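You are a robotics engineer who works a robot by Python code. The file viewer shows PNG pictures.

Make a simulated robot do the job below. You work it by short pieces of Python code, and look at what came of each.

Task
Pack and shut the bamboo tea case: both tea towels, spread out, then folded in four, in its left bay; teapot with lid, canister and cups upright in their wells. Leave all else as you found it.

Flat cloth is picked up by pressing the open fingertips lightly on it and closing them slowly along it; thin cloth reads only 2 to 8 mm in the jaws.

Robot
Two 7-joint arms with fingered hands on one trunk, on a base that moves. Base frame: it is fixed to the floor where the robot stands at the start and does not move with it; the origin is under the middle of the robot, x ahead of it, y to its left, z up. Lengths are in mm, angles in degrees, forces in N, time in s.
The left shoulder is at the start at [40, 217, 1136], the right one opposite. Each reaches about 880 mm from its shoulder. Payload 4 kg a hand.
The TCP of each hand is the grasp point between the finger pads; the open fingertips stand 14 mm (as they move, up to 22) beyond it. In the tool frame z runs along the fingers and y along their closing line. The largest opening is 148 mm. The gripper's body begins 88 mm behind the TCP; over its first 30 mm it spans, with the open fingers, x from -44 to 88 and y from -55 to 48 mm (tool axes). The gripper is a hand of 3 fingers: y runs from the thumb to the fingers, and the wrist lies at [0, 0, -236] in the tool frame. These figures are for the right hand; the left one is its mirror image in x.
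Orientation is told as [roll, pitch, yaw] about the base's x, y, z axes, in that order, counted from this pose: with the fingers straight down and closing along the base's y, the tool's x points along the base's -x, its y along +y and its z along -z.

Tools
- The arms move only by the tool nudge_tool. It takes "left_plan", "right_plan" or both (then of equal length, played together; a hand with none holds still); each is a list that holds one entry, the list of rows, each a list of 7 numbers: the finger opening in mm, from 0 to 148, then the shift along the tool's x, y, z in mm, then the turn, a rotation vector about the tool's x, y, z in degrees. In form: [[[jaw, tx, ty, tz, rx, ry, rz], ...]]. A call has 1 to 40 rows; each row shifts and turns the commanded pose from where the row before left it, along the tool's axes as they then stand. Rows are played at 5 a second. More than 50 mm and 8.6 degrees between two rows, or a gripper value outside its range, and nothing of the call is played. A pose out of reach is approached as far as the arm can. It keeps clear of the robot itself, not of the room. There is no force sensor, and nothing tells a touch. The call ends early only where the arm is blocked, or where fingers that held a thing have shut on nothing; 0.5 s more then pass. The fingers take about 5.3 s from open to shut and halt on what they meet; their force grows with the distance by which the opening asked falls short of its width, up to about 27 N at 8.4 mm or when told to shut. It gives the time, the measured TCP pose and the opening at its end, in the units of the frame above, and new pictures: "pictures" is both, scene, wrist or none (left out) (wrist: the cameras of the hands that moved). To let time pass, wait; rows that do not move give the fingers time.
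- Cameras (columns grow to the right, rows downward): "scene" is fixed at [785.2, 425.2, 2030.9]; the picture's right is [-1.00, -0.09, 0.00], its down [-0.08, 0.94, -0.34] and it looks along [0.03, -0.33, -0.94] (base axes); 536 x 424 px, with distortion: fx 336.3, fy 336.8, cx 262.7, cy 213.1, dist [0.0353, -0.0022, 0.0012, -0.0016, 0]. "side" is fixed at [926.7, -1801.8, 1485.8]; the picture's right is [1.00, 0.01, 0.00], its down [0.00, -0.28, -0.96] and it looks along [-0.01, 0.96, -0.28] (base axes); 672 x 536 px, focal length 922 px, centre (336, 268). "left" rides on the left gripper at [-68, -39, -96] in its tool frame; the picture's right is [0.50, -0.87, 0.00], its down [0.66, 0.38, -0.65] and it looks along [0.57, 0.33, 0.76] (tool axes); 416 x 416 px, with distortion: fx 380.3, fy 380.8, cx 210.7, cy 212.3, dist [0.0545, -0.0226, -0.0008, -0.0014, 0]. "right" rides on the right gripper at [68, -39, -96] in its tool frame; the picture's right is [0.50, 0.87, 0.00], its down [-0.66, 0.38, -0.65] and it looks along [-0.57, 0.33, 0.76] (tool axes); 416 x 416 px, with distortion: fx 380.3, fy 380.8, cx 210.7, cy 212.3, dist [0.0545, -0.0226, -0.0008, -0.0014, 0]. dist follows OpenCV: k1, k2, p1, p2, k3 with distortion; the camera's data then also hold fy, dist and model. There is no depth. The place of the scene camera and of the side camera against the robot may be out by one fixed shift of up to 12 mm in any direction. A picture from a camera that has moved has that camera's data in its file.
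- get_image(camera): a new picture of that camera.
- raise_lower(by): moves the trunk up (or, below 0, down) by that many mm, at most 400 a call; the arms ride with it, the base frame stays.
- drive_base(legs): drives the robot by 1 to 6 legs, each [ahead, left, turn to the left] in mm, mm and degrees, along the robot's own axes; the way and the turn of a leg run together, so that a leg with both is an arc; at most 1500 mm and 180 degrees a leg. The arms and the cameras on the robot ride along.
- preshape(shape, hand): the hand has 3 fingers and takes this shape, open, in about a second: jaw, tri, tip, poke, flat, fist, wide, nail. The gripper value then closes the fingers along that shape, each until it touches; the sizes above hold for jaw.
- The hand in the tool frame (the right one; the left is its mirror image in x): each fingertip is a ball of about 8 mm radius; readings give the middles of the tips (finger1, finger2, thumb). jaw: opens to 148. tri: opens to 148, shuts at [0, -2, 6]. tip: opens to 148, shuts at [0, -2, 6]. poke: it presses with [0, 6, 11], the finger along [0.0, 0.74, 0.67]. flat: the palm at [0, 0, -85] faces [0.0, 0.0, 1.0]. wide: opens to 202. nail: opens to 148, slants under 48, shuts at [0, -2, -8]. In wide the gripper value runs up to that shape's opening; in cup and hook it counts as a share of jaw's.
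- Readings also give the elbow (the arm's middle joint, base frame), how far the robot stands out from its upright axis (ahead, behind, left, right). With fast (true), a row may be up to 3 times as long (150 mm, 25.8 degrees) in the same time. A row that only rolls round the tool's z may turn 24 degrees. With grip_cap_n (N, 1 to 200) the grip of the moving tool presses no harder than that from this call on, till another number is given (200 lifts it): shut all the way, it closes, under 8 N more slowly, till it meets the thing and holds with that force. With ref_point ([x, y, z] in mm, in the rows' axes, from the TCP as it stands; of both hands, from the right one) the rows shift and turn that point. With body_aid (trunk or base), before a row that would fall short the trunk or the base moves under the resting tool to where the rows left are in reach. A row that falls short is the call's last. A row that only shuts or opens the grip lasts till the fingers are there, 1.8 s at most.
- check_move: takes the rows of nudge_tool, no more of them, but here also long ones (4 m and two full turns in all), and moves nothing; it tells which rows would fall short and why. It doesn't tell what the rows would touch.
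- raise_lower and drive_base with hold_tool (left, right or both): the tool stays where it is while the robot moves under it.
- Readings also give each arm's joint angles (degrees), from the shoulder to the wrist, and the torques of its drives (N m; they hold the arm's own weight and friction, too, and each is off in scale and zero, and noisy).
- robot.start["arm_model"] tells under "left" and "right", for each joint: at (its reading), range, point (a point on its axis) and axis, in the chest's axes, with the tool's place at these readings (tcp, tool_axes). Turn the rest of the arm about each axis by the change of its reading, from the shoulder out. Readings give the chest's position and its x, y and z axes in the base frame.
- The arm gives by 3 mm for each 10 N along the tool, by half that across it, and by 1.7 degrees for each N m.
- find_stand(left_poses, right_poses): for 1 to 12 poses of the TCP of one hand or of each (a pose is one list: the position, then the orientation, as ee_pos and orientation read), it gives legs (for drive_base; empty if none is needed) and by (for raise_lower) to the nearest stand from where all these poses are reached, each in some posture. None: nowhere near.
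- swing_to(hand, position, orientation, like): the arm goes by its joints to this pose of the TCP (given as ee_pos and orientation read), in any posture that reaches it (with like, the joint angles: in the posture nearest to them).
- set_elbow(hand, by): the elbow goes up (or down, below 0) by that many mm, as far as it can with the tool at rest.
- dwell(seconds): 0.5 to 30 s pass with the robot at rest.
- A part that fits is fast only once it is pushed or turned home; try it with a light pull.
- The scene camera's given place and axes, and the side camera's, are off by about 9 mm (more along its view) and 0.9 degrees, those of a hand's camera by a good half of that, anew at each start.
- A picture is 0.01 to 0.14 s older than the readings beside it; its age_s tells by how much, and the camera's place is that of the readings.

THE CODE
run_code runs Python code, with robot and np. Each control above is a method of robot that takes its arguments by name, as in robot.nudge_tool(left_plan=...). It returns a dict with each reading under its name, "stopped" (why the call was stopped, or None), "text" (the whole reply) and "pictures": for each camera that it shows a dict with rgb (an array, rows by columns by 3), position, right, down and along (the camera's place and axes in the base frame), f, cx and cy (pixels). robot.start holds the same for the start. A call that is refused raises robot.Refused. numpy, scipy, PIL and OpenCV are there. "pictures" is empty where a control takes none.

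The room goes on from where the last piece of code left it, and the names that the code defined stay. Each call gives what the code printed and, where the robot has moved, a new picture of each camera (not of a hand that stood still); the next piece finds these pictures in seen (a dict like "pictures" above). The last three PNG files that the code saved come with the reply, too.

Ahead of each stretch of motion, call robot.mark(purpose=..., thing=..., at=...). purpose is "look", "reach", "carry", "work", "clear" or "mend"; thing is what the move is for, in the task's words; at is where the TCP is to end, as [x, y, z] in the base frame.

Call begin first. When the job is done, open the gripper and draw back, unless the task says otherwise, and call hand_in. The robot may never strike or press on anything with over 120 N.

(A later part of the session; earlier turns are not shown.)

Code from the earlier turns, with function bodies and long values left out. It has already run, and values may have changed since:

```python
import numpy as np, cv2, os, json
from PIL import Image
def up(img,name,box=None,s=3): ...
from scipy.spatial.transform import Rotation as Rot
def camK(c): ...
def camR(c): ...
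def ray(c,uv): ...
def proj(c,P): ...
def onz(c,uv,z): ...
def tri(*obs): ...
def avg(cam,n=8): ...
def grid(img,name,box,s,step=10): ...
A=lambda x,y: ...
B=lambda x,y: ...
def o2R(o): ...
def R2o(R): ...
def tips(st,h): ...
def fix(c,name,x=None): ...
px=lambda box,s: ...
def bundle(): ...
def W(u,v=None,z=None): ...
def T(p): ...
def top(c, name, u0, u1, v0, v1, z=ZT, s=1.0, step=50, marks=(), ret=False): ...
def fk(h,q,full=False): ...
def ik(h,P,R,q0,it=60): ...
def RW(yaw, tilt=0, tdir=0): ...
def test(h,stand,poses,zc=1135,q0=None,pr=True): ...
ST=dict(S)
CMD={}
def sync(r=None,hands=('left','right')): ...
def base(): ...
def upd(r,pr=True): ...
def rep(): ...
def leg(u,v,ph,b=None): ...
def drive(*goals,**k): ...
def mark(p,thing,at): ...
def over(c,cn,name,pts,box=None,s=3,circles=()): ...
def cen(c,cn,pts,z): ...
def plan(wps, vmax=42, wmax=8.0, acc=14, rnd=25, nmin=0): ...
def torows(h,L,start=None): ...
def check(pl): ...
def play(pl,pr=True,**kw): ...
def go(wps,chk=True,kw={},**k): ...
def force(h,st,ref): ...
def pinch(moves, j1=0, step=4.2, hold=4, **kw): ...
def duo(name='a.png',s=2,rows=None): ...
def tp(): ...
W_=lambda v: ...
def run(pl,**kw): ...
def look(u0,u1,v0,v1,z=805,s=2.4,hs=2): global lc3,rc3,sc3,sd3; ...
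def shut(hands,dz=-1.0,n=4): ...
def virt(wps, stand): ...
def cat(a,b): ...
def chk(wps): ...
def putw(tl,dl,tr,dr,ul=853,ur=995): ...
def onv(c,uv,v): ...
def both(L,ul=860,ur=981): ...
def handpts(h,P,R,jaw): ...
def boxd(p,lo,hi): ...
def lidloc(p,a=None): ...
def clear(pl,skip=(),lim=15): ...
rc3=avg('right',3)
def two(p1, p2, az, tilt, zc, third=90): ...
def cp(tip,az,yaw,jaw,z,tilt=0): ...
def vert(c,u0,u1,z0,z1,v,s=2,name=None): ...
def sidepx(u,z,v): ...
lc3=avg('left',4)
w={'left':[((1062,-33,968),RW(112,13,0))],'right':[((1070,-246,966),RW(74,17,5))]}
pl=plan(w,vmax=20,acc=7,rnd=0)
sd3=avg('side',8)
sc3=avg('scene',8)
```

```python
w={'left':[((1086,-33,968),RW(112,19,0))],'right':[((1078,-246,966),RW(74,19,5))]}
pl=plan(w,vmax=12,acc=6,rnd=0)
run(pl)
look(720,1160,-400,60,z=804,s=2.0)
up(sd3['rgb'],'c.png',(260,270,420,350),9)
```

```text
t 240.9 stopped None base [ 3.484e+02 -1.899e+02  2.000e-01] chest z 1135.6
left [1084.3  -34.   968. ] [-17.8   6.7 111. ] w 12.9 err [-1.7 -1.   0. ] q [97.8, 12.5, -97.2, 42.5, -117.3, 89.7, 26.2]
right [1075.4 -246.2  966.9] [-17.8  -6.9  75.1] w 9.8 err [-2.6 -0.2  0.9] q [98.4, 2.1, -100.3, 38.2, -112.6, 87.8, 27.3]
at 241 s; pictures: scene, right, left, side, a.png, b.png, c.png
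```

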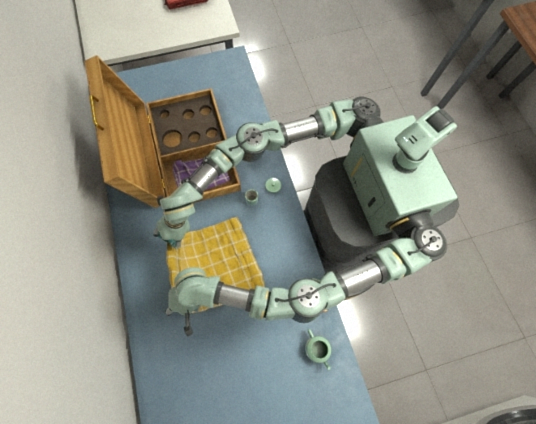

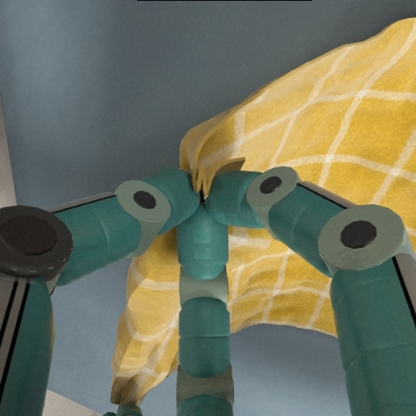

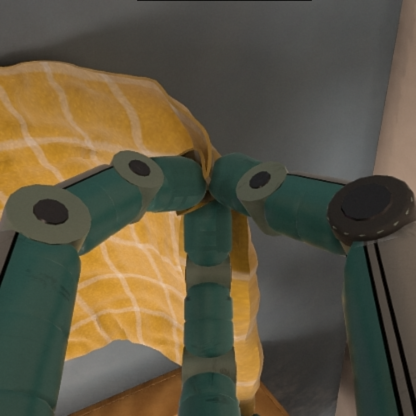

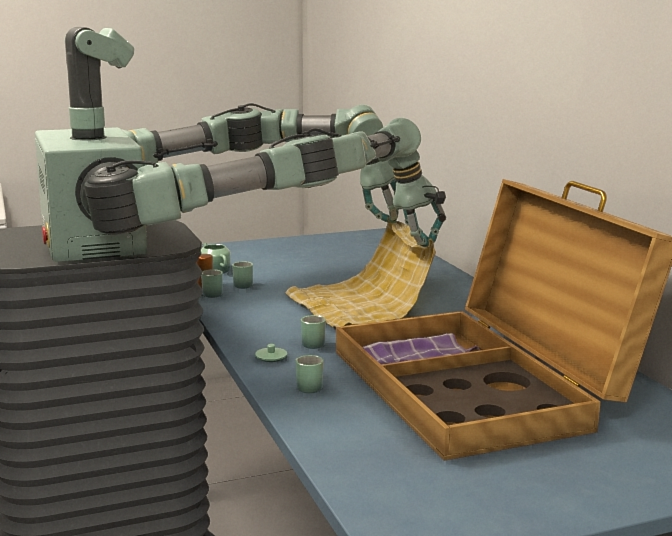

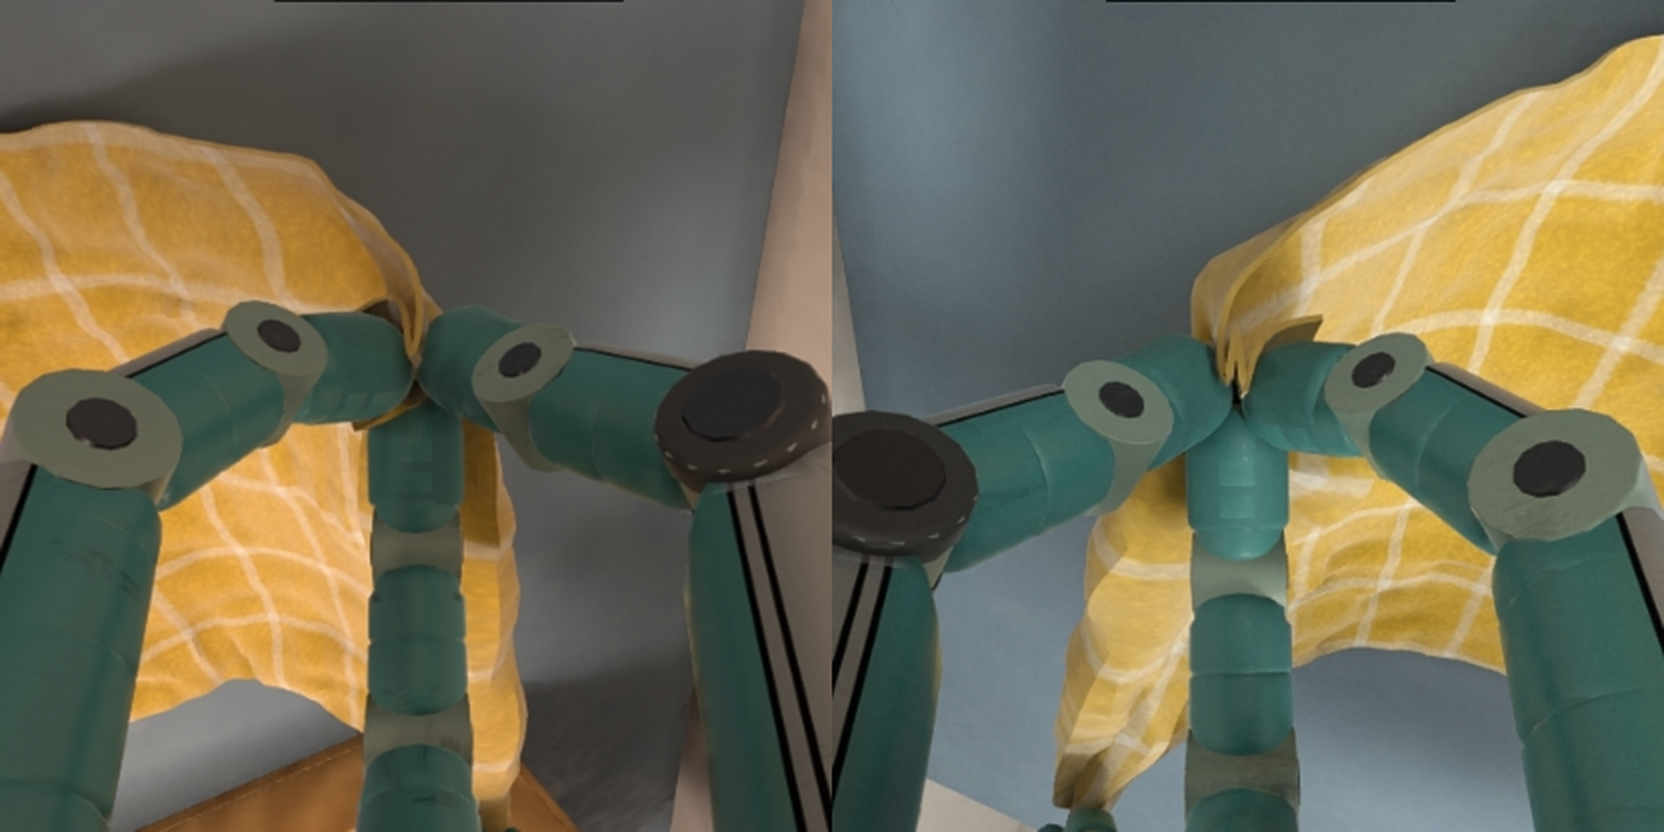

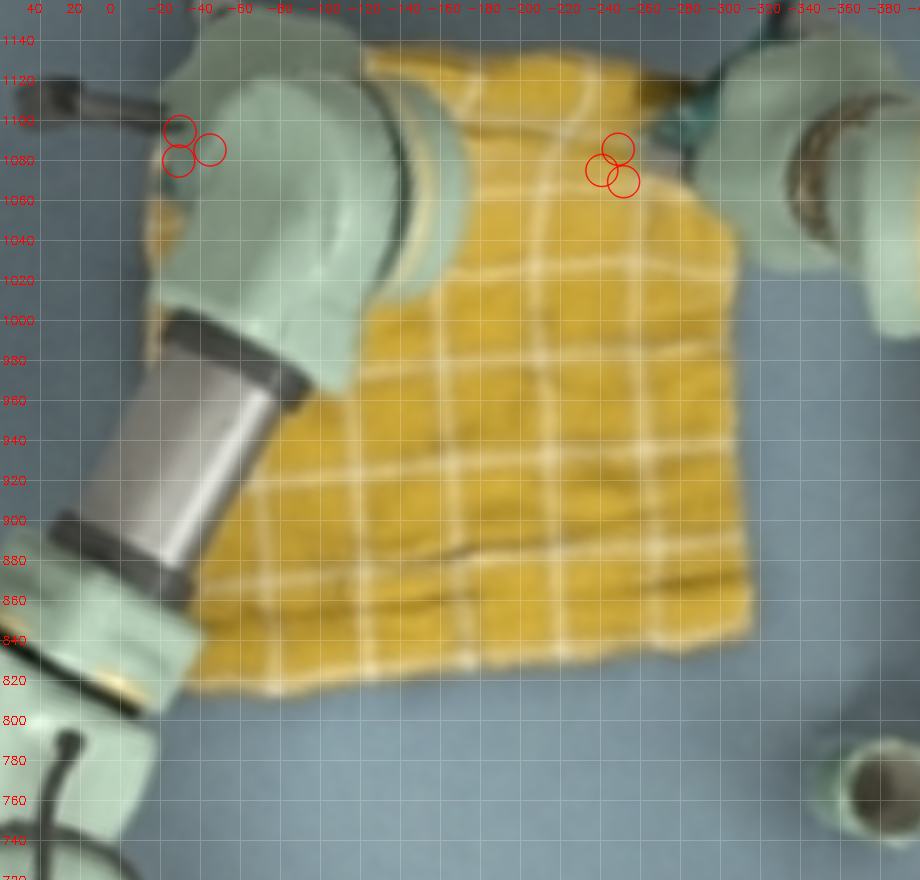

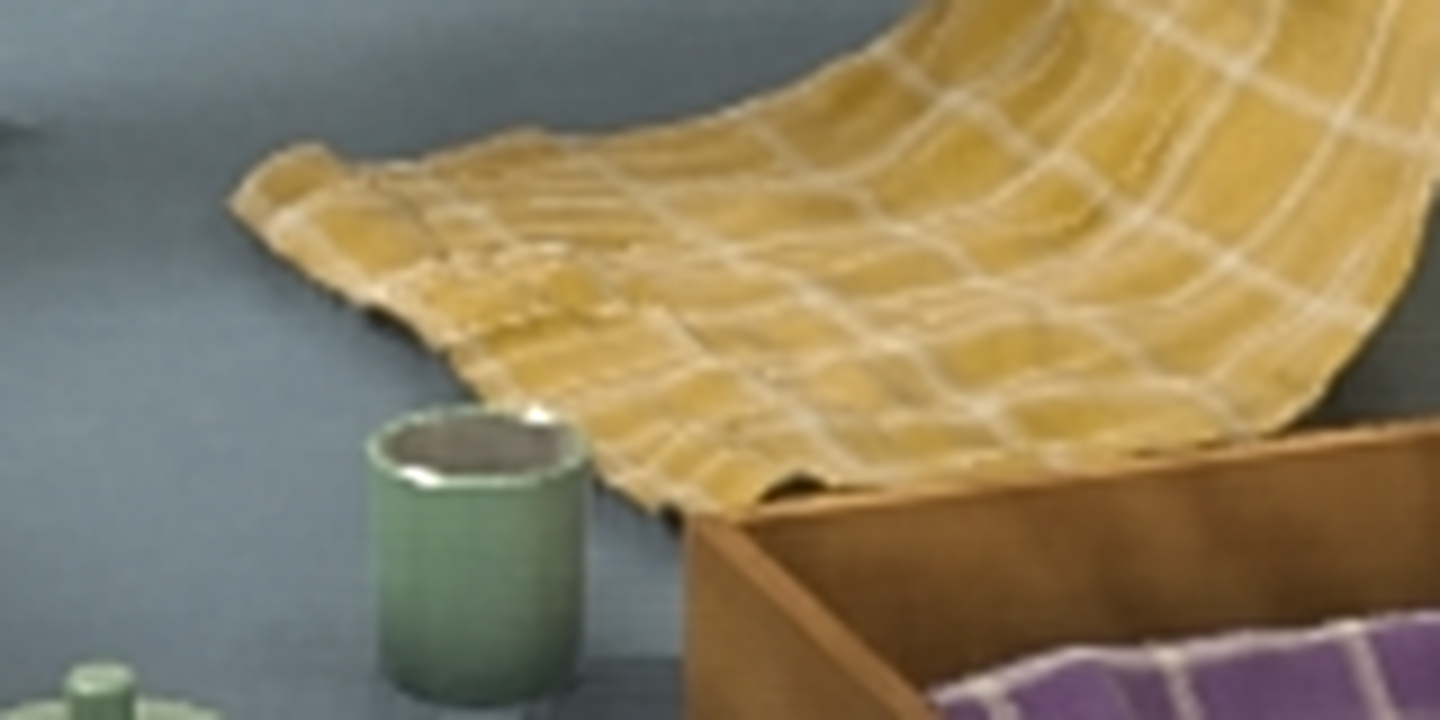

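```python
w={'left':[((1012,-43,958),RW(112,10,0)),((935,-54,928),RW(112,4,0)),((880,-61,880),RW(112,0,0)),((850,-64,842),),((844,-65,828),)],
   'right':[((1028,-256,956),RW(74,12,5)),((958,-266,926),RW(74,5,0)),((905,-273,878),RW(74,0,0)),((876,-276,842),),((870,-277,828),)]}
pl=plan(w,vmax=28,acc=7,rnd=12); print(len(pl['left']),clear(pl,lim=30))
mark('work','yellow tea towel, first fold',(870,-277,828))
run(pl)
look(760,1100,-380,40,z=806,s=2.4)
mk=[(p[0],p[1],8) for h in('left','right') for p in T(tips(ST,h))]
A_=top(fix(lc3,'left'),None,780,940,-160,0,z=806,s=5,step=20,marks=mk); B_=top(fix(rc3,'right'),None,800,960,-350,-190,z=806,s=5,step=20,marks=mk)
Image.fromarray(np.hstack([A_,B_])).save('c.png')
```

```text
14 {('left', 'table'): (13.5, 13), ('right', 'table'): (13.5, 13)}
t 245.2 stopped None base [ 3.484e+02 -1.899e+02  2.000e-01] chest z 1135.6
left [843.2 -65.  828.2] [1.000e-01 0.000e+00 1.121e+02] w 12.9 err [-0.8  0.   0.2] q [88.0, 29.8, -99.9, 99.2, -122.4, 95.1, 63.1]
right [ 868.1 -276.7  827.8] [ 0.1 -0.1 74.1] w 9.8 err [-1.9  0.3 -0.2] q [90.4, 22.0, -103.7, 90.4, -116.8, 90.9, 57.6]
at 245 s; pictures: scene, right, left, side, a.png, b.png, c.png
```

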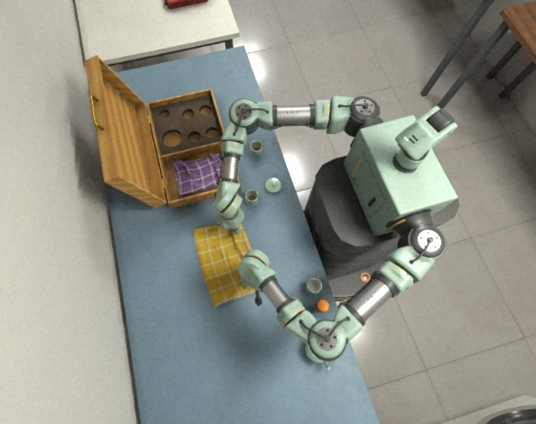

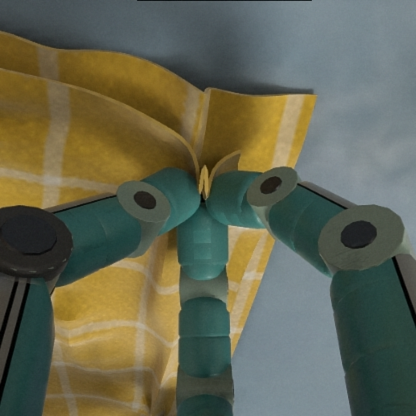

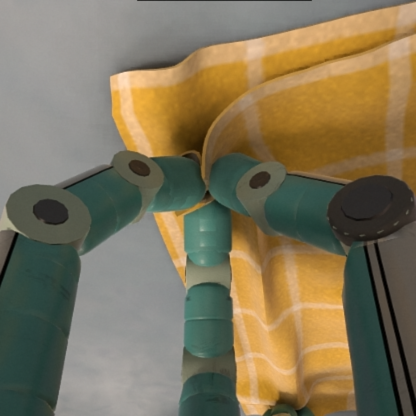

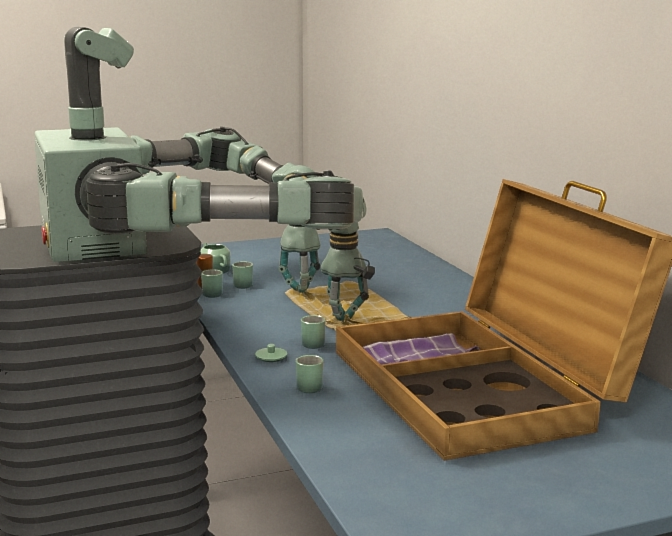

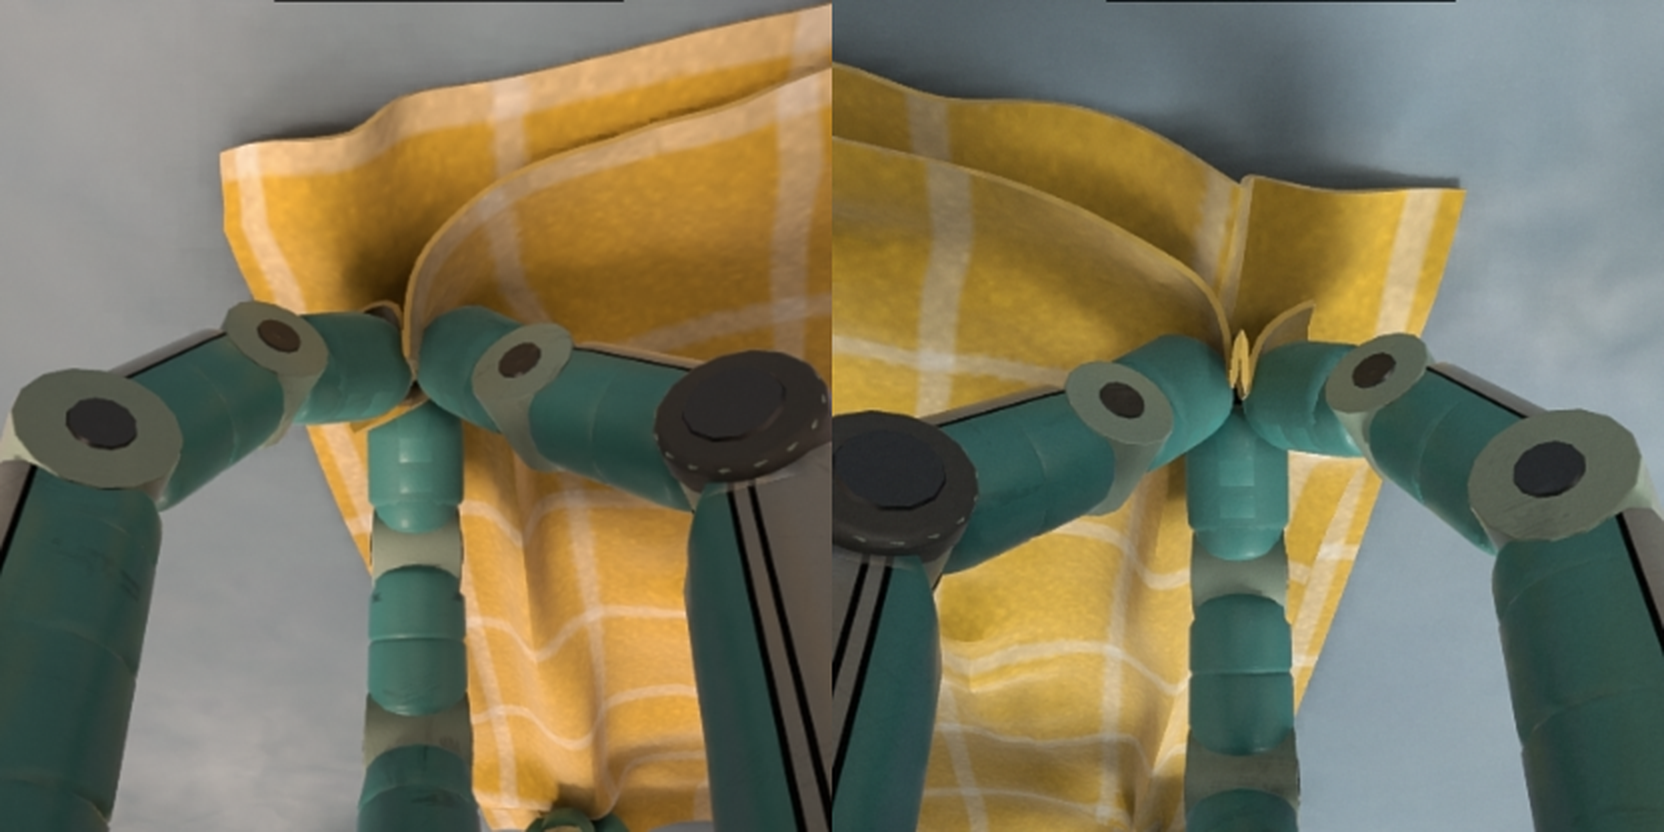

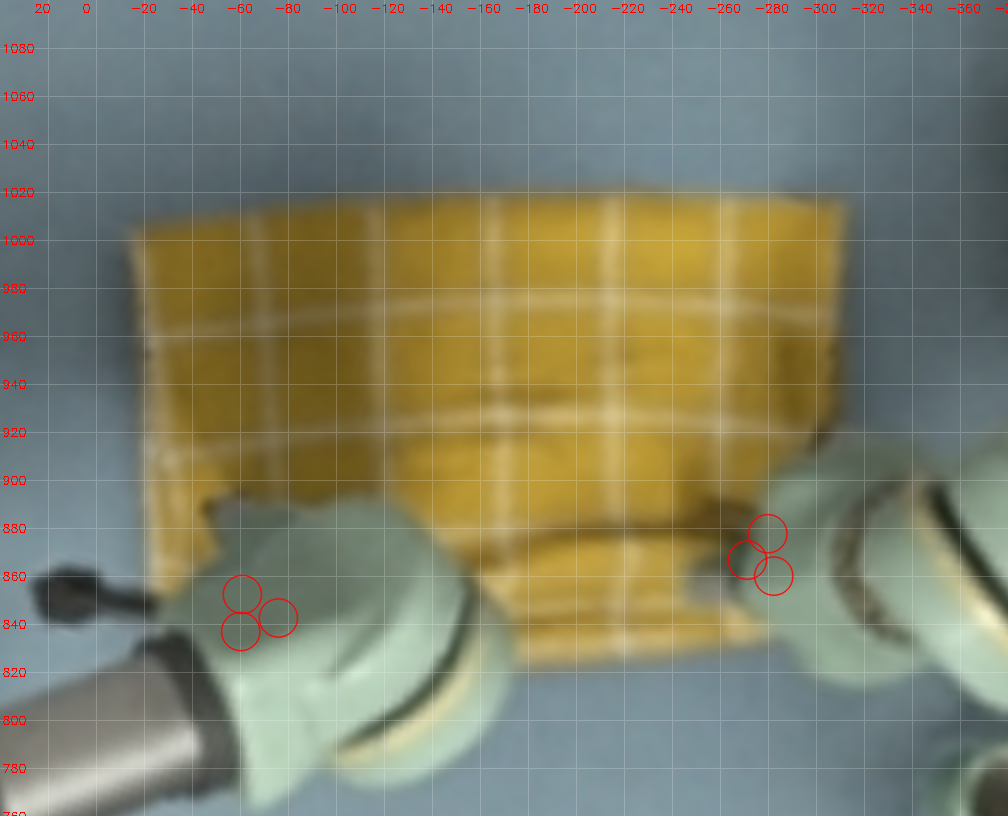

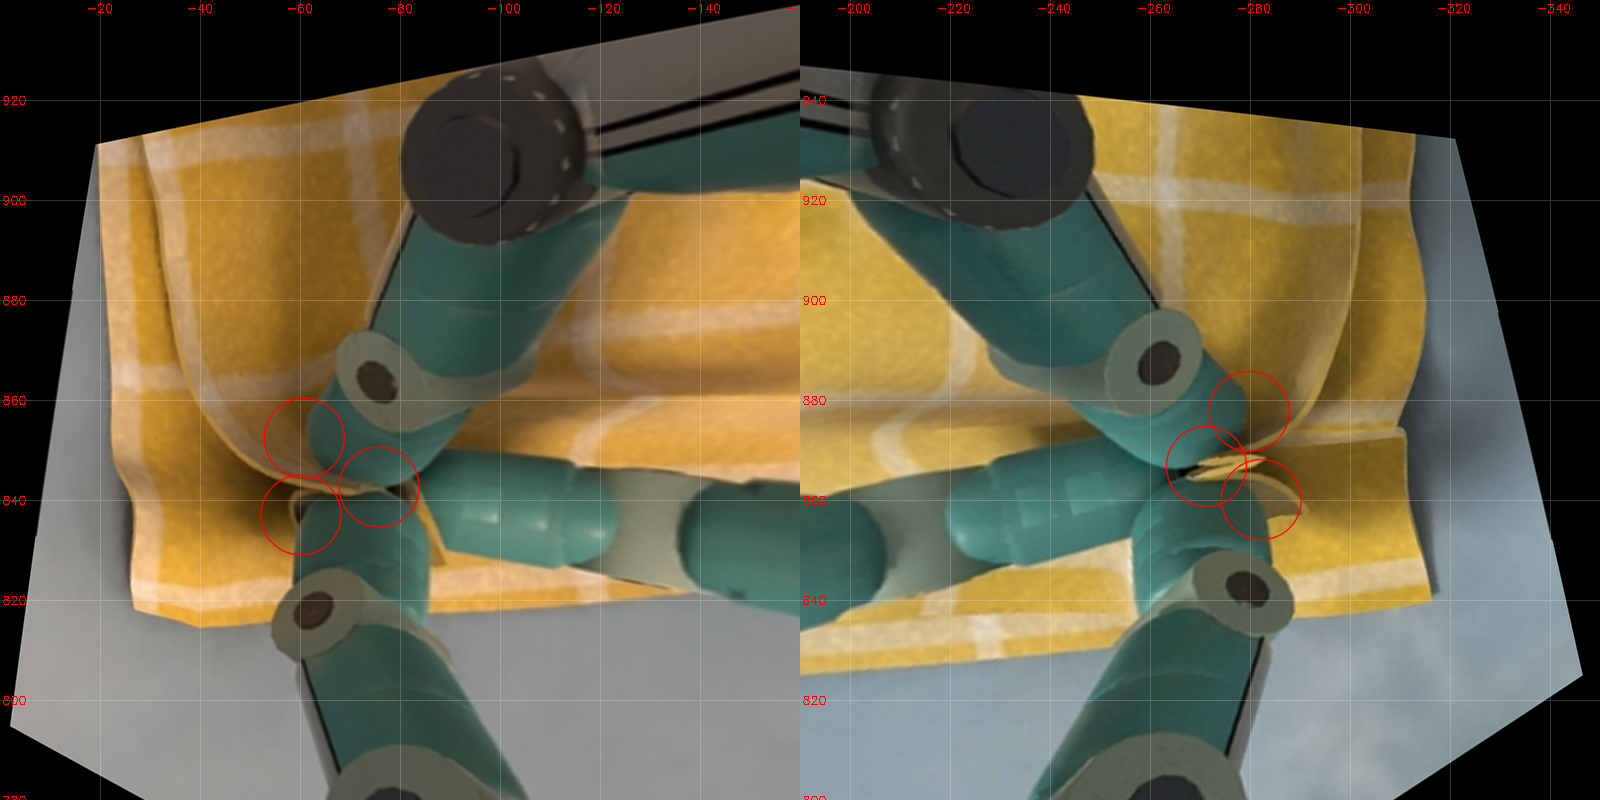

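```python
ref=dict(ST)
w={'left':[((844,-65,814.5),None,0)],'right':[((870,-277,814.5),None,0)]}
run(plan(w,vmax=8,acc=5,rnd=0),pr=False); print([force(h,ST,ref) for h in('left','right')]); rep()
n=9; pl={}
for h,d in(('left',(0,10,0.3)),('right',(0,-10,0.3))):
    P,R,_=CMD[h]; pl[h]=[(P+np.array(d)*i/n,R,14+38*i/n) for i in range(1,n+1)]; pl[h]+=[pl[h][-1]]
run(pl); print([force(h,ST,ref) for h in('left','right')])
look(760,1100,-380,40,z=806,s=2.4)
mk=[(p[0],p[1],8) for h in('left','right') for p in T(tips(ST,h))]
A_=top(fix(lc3,'left'),None,780,940,-160,0,z=806,s=5,step=20,marks=mk); B_=top(fix(rc3,'right'),None,800,960,-350,-190,z=806,s=5,step=20,marks=mk)
Image.fromarray(np.hstack([A_,B_])).save('c.png')
```

```text
[array([ 1.2, -1.3,  4.8]), array([ 0.5, -0.7,  4.8])]
t 246.4 stopped None base [ 3.484e+02 -1.899e+02  2.000e-01] chest z 1135.7
left [843.3 -65.2 816. ] [0.000e+00 1.000e-01 1.121e+02] w 12.9 err [-0.7 -0.2  1.5] q [86.6, 29.6, -100.2, 98.6, -123.3, 93.9, 63.4]
right [ 868.5 -276.8  816.9] [ 0.  -0.2 74. ] w 10.1 err [-1.5  0.2  2.4] q [89.2, 21.8, -103.9, 89.7, -117.5, 89.9, 57.8]
t 249.0 stopped None base [ 3.484e+02 -1.899e+02  2.000e-01] chest z 1135.7
left [842.6 -56.  816.4] [0.000e+00 1.000e-01 1.121e+02] w 50.8 err [-1.4 -1.   1.6] q [86.7, 30.9, -100.3, 99.1, -123.1, 93.8, 62.7]
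right [ 868.3 -286.1  816.4] [ 0.  -0.2 74.2] w 45.1 err [-1.7  0.9  1.6] q [89.2, 23.1, -104.1, 90.4, -117.4, 89.7, 57.1]
[array([ 0.4, -2.9,  5.5]), array([0.3, 2.3, 2.3])]
at 249 s; pictures: scene, right, left, side, a.png, b.png, c.png
```

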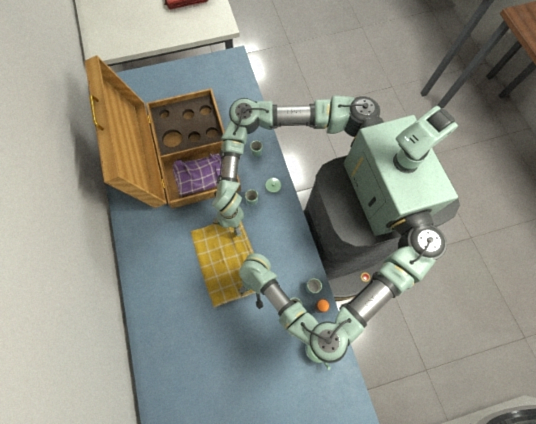

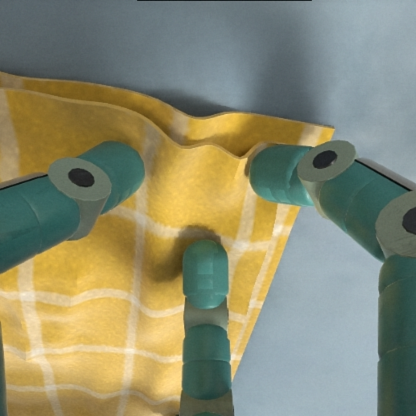

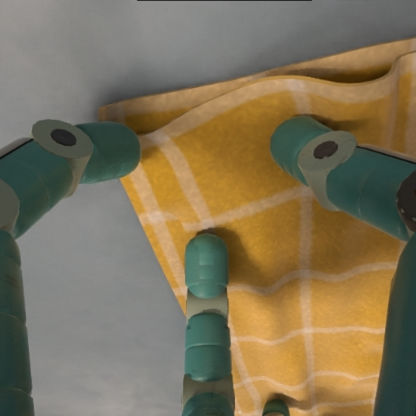

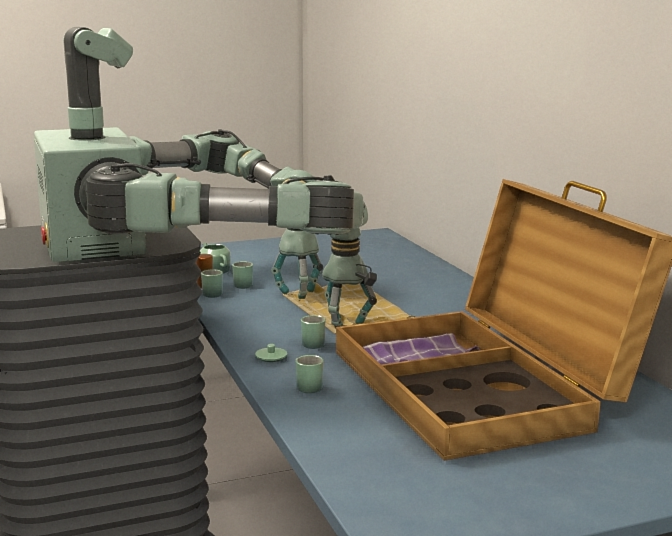

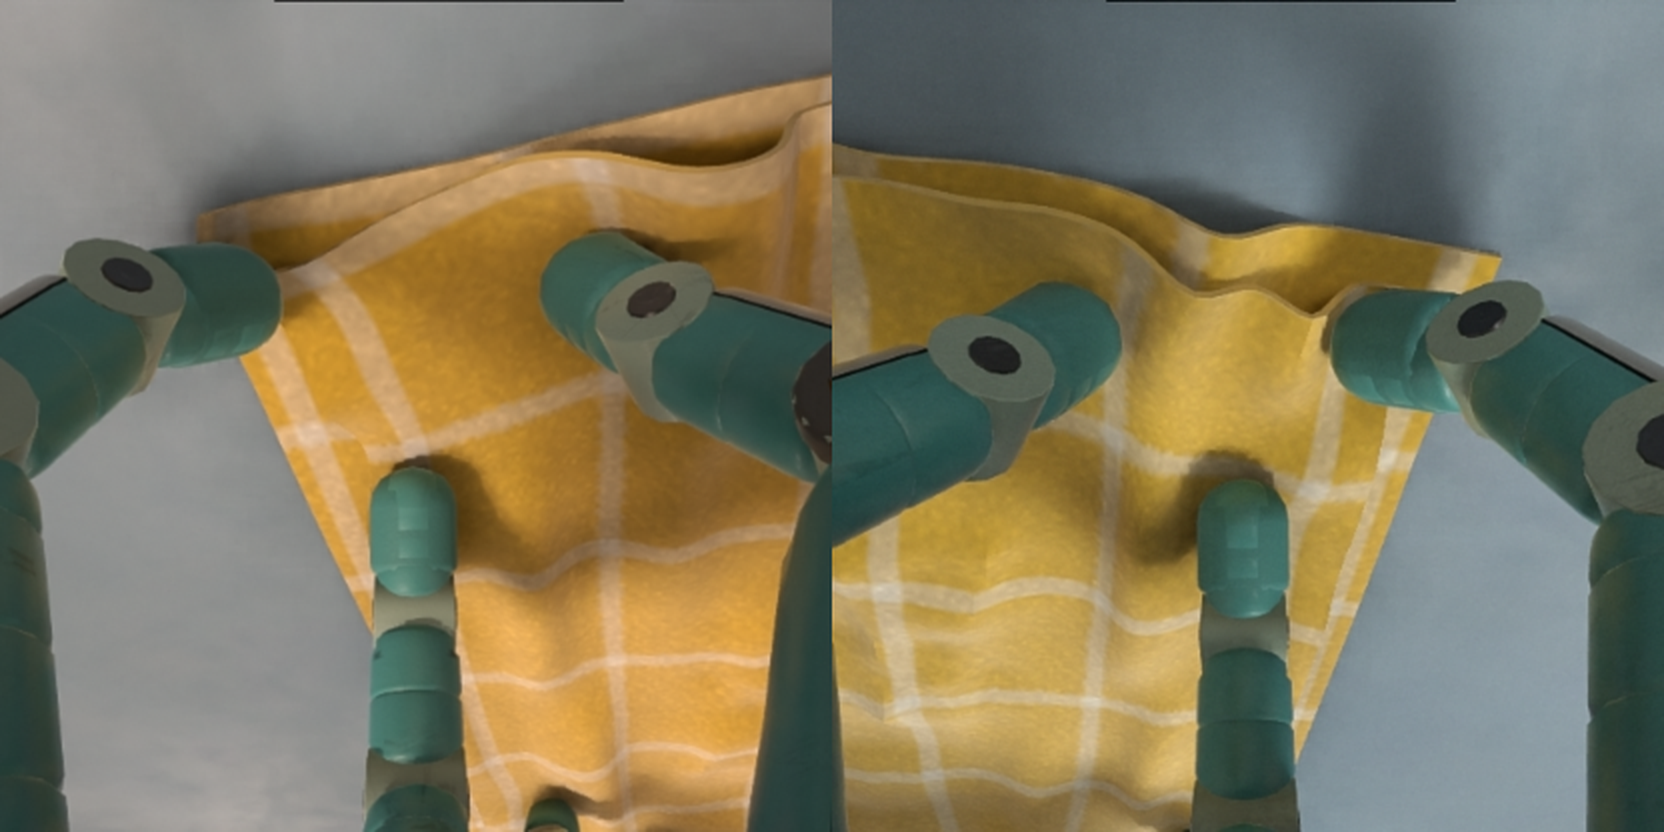

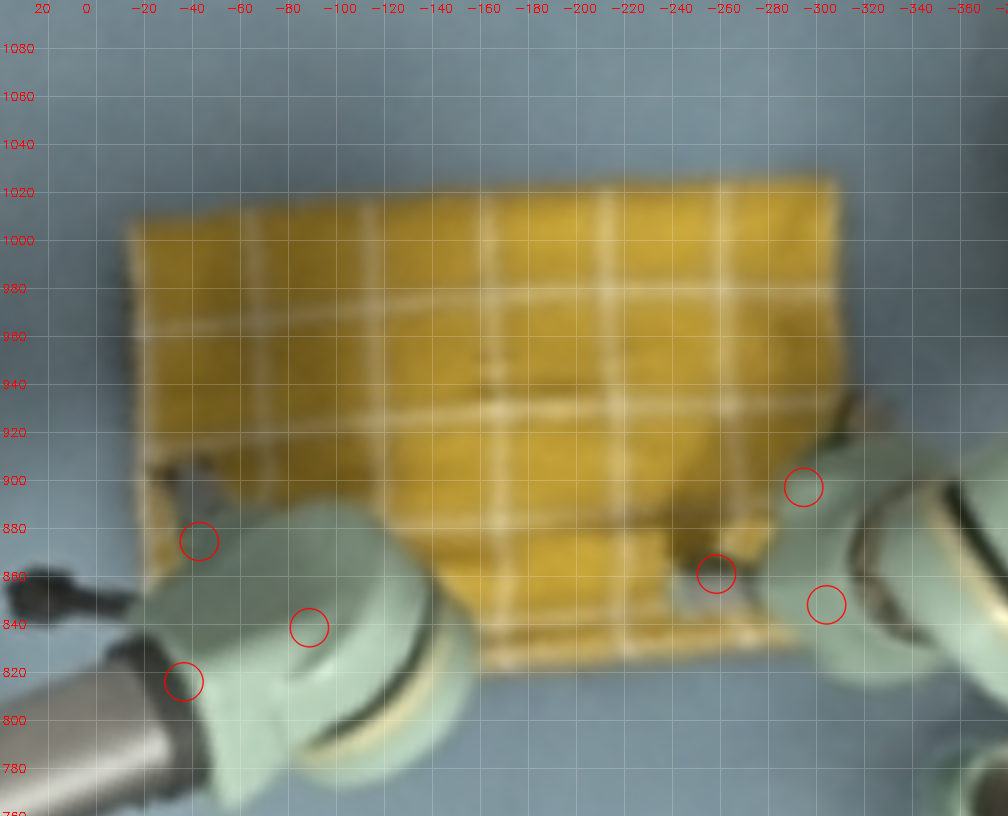

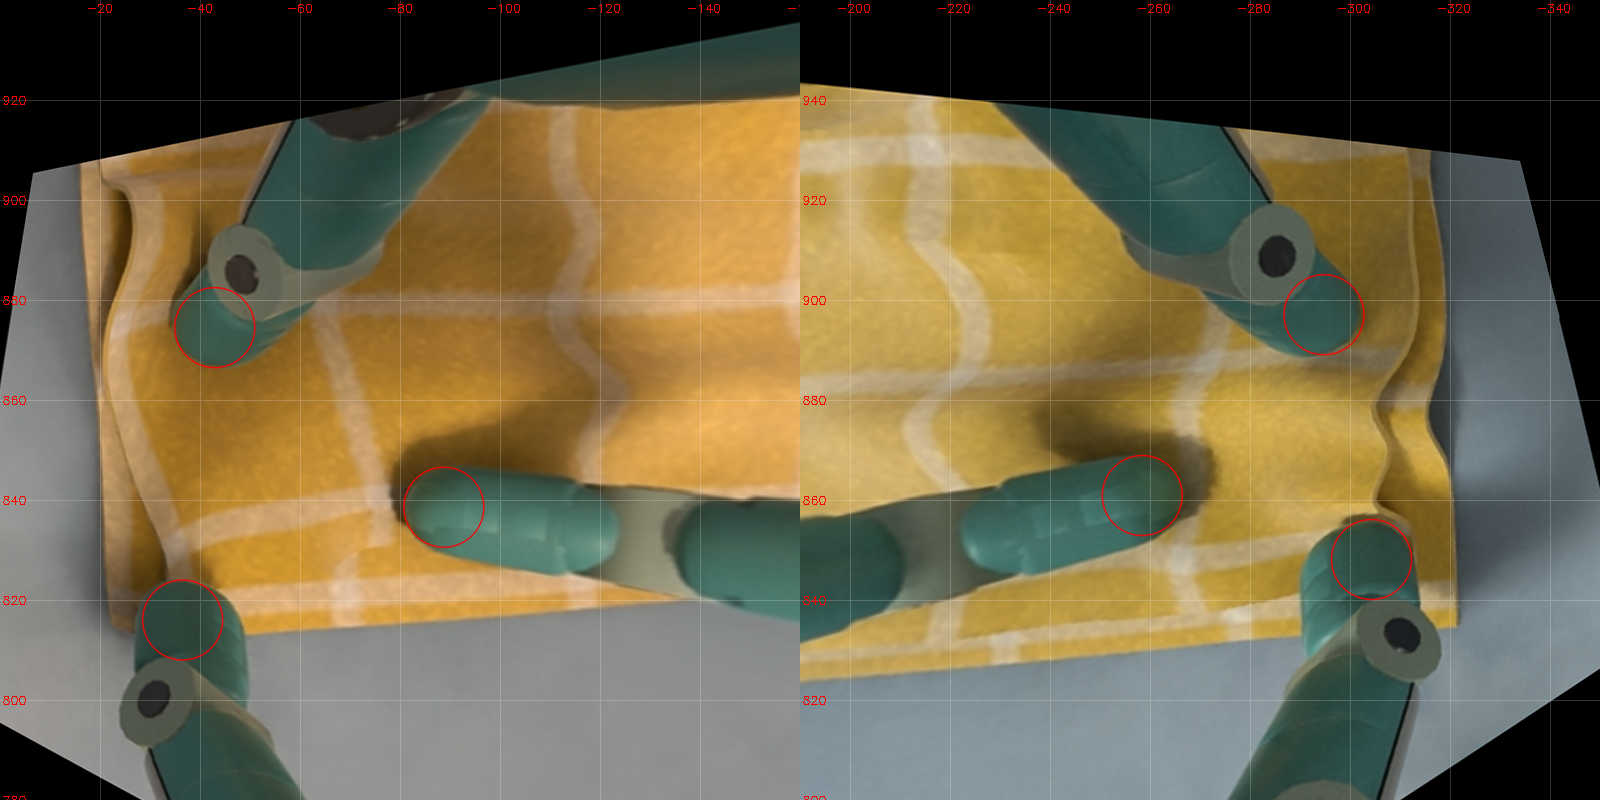

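```python
a=cp((841,-315),222,192,48,814,3); b=cp((1016,-300),317,47,48,814,2)
print(a[0],b[0])
for stand in [(348,-190,0),(335,-450,30),(335,-500,38),(335,-520,42),(335,-480,38)]:
    w=virt({'left':[(a[0]+[-20,60,60],RW(160),48),a],'right':[(b[0]+[0,0,60],)+b[1:],b]},stand)
    print(stand,chk(w))
```

```text
[ 864.78063442 -293.5878206   814.        ] [ 992.59668155 -278.17605248  814.        ]
(348, -190, 0) left hand would fall short: row 11 (row 11: the arm would meet the other arm; short by 19.0 mm and 7.0 degrees; no clear posture reaches the last pose from here; it does with the base 100.0 mm ahead and 0.0 to the left; it does with the tool turned by [17.0, -25.0, -1.0] degrees about the base axes; with body_aid the robot looks for a place from which the rows are in reach)
right hand would fall short: row 11 (row 11: the arm would meet the other arm; short by 6.0 mm and 0.0 degrees; another posture of the arm reaches the last pose; with body_aid the robot looks for a place from which the rows are in reach)
(335, -450, 30) every row is in reach
(335, -500, 38) every row is in reach
(335, -520, 42) left hand would fall short: row 13 (row 13: joint 2 at its end (1 is at the shoulder); short by 22.0 mm and 8.0 degrees; no clear posture reaches the last pose from here; it does with the base 200.0 mm ahead and 0.0 to the left; it does with the tool turned by [18.0, -24.0, 0.0] degrees about the base axes; with body_aid the robot looks for a place from which the rows are in reach)
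(335, -480, 38) every row is in reach
at 249 s; pictures: scene, side
```

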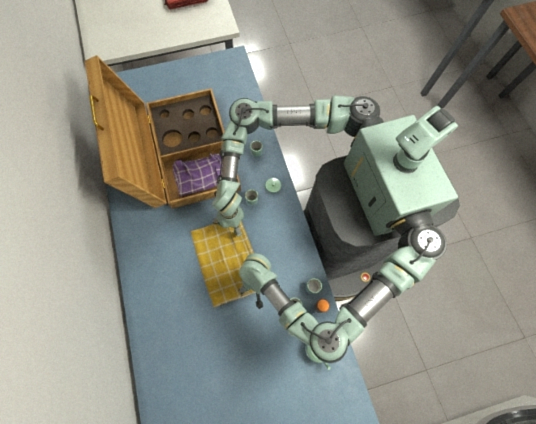

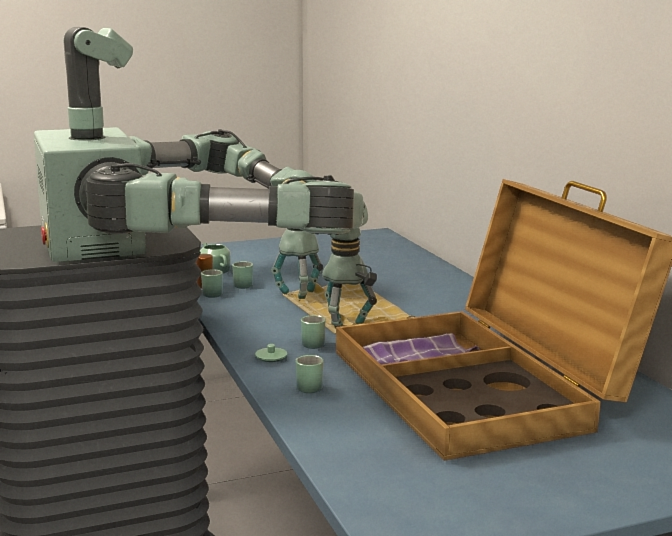

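```python
def chain(stand):
    LL=RW(178,22,-35); RR_=RW(55,20,35)
    wl=[(a[0]+[-20,60,60],RW(160),48),a,(a[0]+[0,20,70],a[1]),((862,-300,1000),RW(185,14,-30)),((862,-380,1170),LL),((862,-620,1170),LL),((862,-622,1085),LL),((862,-468,940),LL),((867,-572,850),RW(186,19,-52))]
    wr=[(b[0]+[0,0,60],)+b[1:],b,(b[0]+[0,20,70],b[1]),((984,-296,1000),RW(52,12,35)),((983,-380,1170),RR_),((983,-620,1170),RR_),((983,-622,1085),RR_),((983,-468,940),RR_),((988,-572,850),RW(55,17,33))]
    w=virt({'left':wl,'right':wr},stand); pl=plan(w,vmax=48,acc=48,rnd=0)
    return len(pl['left']),check(pl).split('\nleft fingertips')[0][:900]
for stand in [(328,-470,33),(330,-500,33),(330,-470,27)]:
    print(stand,chain(stand))
```

```text
(328, -470, 33) (34, "left hand would fall short: row 22, 23, 24, 25 (row 22: the arm would meet the robot's body; short by 33.0 mm and 0.0 degrees; no clear posture reaches the last pose from here; it does with the base 71.0 mm ahead and -71.0 to the left; it does with the tool turned by [-23.0, -19.0, 2.0] degrees about the base axes; with body_aid the robot looks for a place from which the rows are in reach)")
(330, -500, 33) (34, 'left hand would fall short: row 12, 23, 24, 25 (row 12: the arm would meet the other arm; short by 3.0 mm and 2.0 degrees; no clear posture reaches the last pose from here; it does with the base 71.0 mm ahead and -71.0 to the left; it does with the tool turned by [-12.0, -9.0, 1.0] degrees about the base axes; with body_aid the robot looks for a place from which the rows are in reach)\nright hand would fall short: row 13 (row 13: the arm is stretched; short by 24.0 mm and 0.0 degrees; another posture of the arm reaches the last pose; with body_aid the robot looks for a place from which the rows are in reach)')
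(330, -470, 27) (33, 'left hand would fall short: row 11, 23, 24 (row 11: the arm would meet the other arm; short by 7.0 mm and 4.0 degrees; no clear posture reaches the last pose from here; it does with the base 71.0 mm ahead and -71.0 to the left; it does with the tool turned by [0.0, -29.0, 8.0] degrees about the base axes; with body_aid the robot looks for a place from which the rows are in reach)\nright hand would fall short: row 10, 12 (row 10: the arm is stretched; short by 15.0 mm and 0.0 degrees; another posture of the arm reaches the last pose; with body_aid the robot looks for a place from which the rows are in reach)')
at 249 s; pictures: scene, side
```

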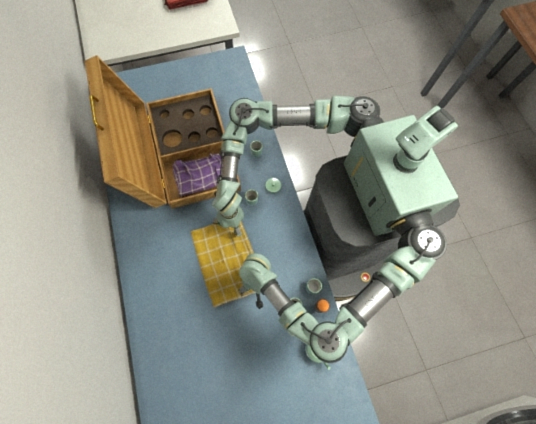

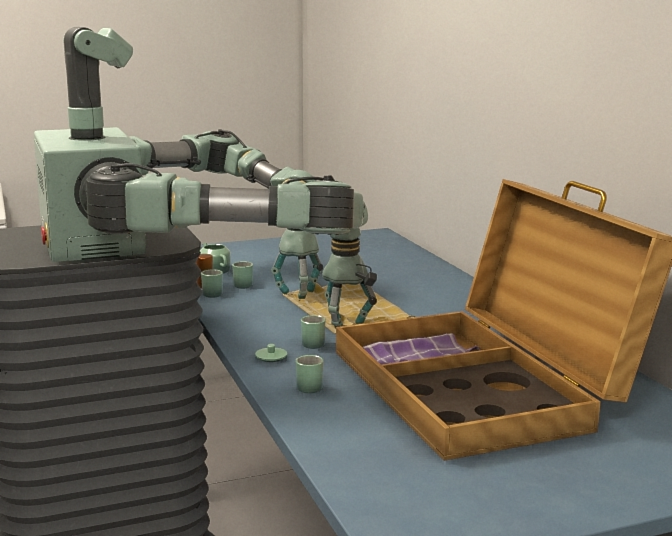

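```python
LL=RW(178,20,-25); RR_=RW(55,16,35)
def chain1(stand):
    wl=[(a[0]+[-20,30,60],RW(180),48),a,(a[0]+[6,0,0],a[1]),(a[0]+[6,10,70],RW(190,6,0)),((866,-310,1000),RW(185,14,-20)),((862,-400,1170),LL)]
    wr=[(b[0]+[0,0,60],)+b[1:],b,(b[0]+[-6,0,0],b[1]),(b[0]+[-6,10,70],RW(48,3,60)),((984,-304,1000),RW(52,10,35)),((980,-400,1170),RR_)]
    pl=plan(virt({'left':wl,'right':wr},stand),vmax=48,acc=48,rnd=0)
    return len(pl['left']),check(pl).split('\nleft fingertips')[0][:130]
def chain2(stand):
    wl=[((862,-535,1170),LL),((862,-620,1170),LL),((862,-622,1085),LL),((862,-468,940),LL),((867,-572,850),RW(186,17,-40))]
    wr=[((980,-535,1170),RR_),((980,-620,1170),RR_),((980,-622,1085),RR_),((980,-468,940),RR_),((985,-572,850),RW(55,14,33))]
    pl=plan(virt({'left':wl,'right':wr},stand),vmax=48,acc=48,rnd=0)
    return len(pl['left']),check(pl).split('\nleft fingertips')[0][:130]
for stand in [(330,-475,35),(330,-460,35),(330,-475,39),(330,-450,39),(330,-450,43),(322,-465,38),(330,-430,36)]:
    print(stand,chain1(stand))
for stand in [(330,-610,35),(330,-620,39)]: print(stand,chain2(stand))
```

```text
(330, -475, 35) (18, 'every row is in reach')
(330, -460, 35) (18, 'every row is in reach')
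(330, -475, 39) (18, 'left hand would fall short: row 10, 18 (row 10: joint 2 at its end (1 is at the shoulder); short by 21.0 mm and 4.0 degrees; no cl')
(330, -450, 39) (18, 'left hand would fall short: row 10, 18 (row 10: joint 2 at its end (1 is at the shoulder); short by 35.0 mm and 6.0 degrees; no cl')
(330, -450, 43) (19, 'left hand would fall short: row 9, 10, 11, 19 (row 9: joint 2 at its end (1 is at the shoulder); short by 15.0 mm and 1.0 degrees;')
(322, -465, 38) (18, 'left hand would fall short: row 10, 18 (row 10: joint 2 at its end (1 is at the shoulder); short by 28.0 mm and 5.0 degrees; no cl')
(330, -430, 36) (18, 'left hand would fall short: row 10, 18 (row 10: joint 2 at its end (1 is at the shoulder); short by 11.0 mm and 2.0 degrees; no cl')
(330, -610, 35) (22, "left hand would fall short: row 12, 13 (row 12: the arm would meet the robot's body; short by 24.0 mm and 0.0 degrees; the last po")
(330, -620, 39) (23, "left hand would fall short: row 12, 13, 14 (row 12: the arm would meet the robot's body; short by 17.0 mm and 1.0 degrees; no clea")
at 249 s; pictures: scene, side
```

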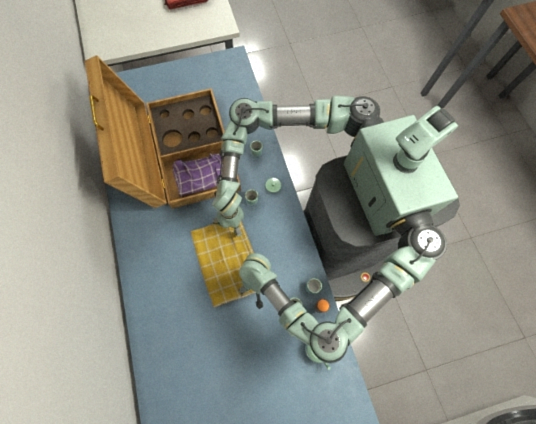

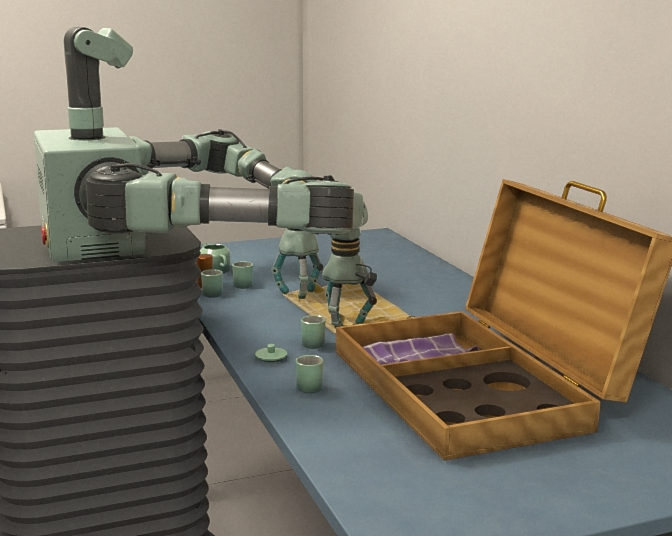

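```python
S1=(332,-468,34)
pre=virt({'left':[(a[0]+[-10,14,76],RW(186,3,20),50)],'right':[(b[0]+[0,0,76],b[1],50)]},S1)
print(pre['left'][0][0],pre['right'][0][0])
w={'left':[(CMD['left'][0]+[0,0,30],None,52),((850,-150,890),RW(128),50),pre['left'][0]],
   'right':[(CMD['right'][0]+[0,0,30],None,52),((950,-330,890),RW(45),50),pre['right'][0]]}
pl=plan(w,rnd=15); print(check(pl)[:300]); print(len(pl['left']),clear(pl,lim=30))
# sweep of the hands during the drive
def sweep(pl_last,S,n=10):
    b0=np.array(base()); out={h:[] for h in pl_last}; L=leg(*S); 
    for f in np.linspace(0,1,n):
        th=np.radians(L[2])*f; d=np.array(L[:2])*f
        if abs(th)>1e-6: d=np.array([[np.sin(th),-(1-np.cos(th))],[1-np.cos(th),np.sin(th)]])@d/th
        R0z=Rot.from_euler('z',b0[2],degrees=True).as_matrix(); Rz=Rot.from_euler('z',th).as_matrix()
        c=np.r_[b0[:2],0]+R0z@np.r_[d,0]
        for h,(P,R,j) in pl_last.items(): out[h].append((c+Rz@(P-np.r_[b0[:2],0]),Rz@R,j))
    return out
sw=sweep({h:pl[h][-1] for h in pl},S1); print(clear(sw,lim=40),sw['right'][-1][0])
```

```text
[ 887.70450649 -323.67279068  890.        ] [1003.07869811 -399.06544181  890.        ]
every row is in reach
left fingertips at the last pose, as now bent (base frame): [[914.0, 15.0, 882.0], [971.0, 10.0, 885.0], [947.0, 63.0, 884.0]]
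right fingertips at the last pose, as now bent (base frame): [[1051.0, 0.0, 885.0], [1089.0, 27.0, 884.0], [1095.0, -22.0, 884.0]]
11 {('left', 'table'): (13.0, 0), ('right', 'table'): (13.0, 0), ('right', 'leftw'): (21.4, 10)}
{('right', 'leftw'): (21.4, 0)} [ 992.59668155 -278.17605248  890.        ]
at 249 s; pictures: scene, side
```

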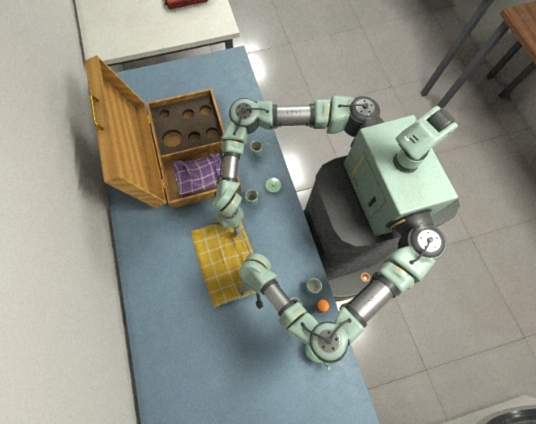

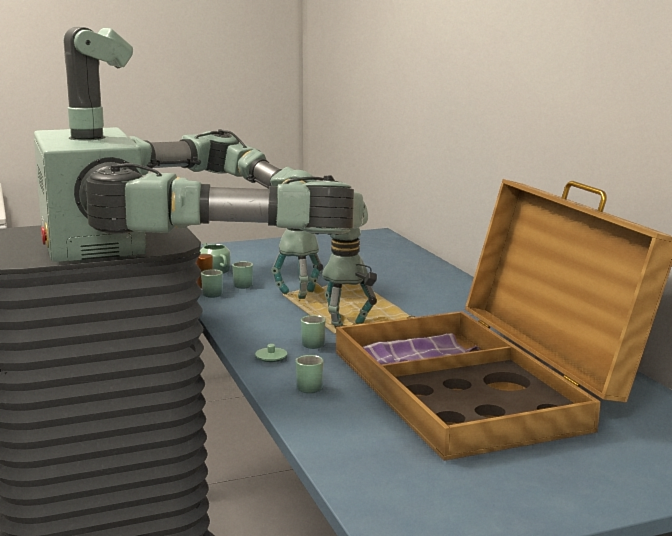

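```python
mark('reach','yellow tea towel, right edge',b[0])
run(pl)
drive(S1)
look(780,1100,-380,20,z=808,s=2.4)
A_=top(fix(lc3,'left'),None,800,1060,-350,-170,z=806,s=3.6,step=20); B_=top(fix(rc3,'right'),None,800,1060,-350,-170,z=812,s=3.6,step=20)
Image.fromarray(np.hstack([A_,B_])).save('c.png')
```

```text
t 252.6 stopped None base [ 3.484e+02 -1.899e+02  2.000e-01] chest z 1135.6
left [ 886.6 -324.3  889.5] [ -0.9   2.8 152.2] w 49.3 err [-1.1 -0.6 -0.5] q [90.5, -11.0, -92.7, 57.4, -123.5, 104.2, 97.9]
right [1001.6 -399.2  889.8] [ 2.1  0.  13.3] w 49.7 err [-1.5 -0.2 -0.2] q [93.3, 20.6, -100.8, 48.9, -110.9, 101.2, 73.0]
t 254.8 stopped None base [ 328.1 -473.5   33.9] chest z 1135.7
left [ 852.1 -279.5  888.9] [  -0.7    2.8 -174.2] w 49.3 err [0. 0. 0.] q [90.4, -10.8, -92.7, 57.6, -123.5, 104.1, 97.9]
right [ 988.7 -278.4  889.4] [ 2.   0.1 46.9] w 49.7 err [0. 0. 0.] q [93.3, 20.5, -100.8, 49.0, -110.9, 101.2, 73.1]
at 255 s; pictures: scene, right, left, side, a.png, b.png, c.png
```

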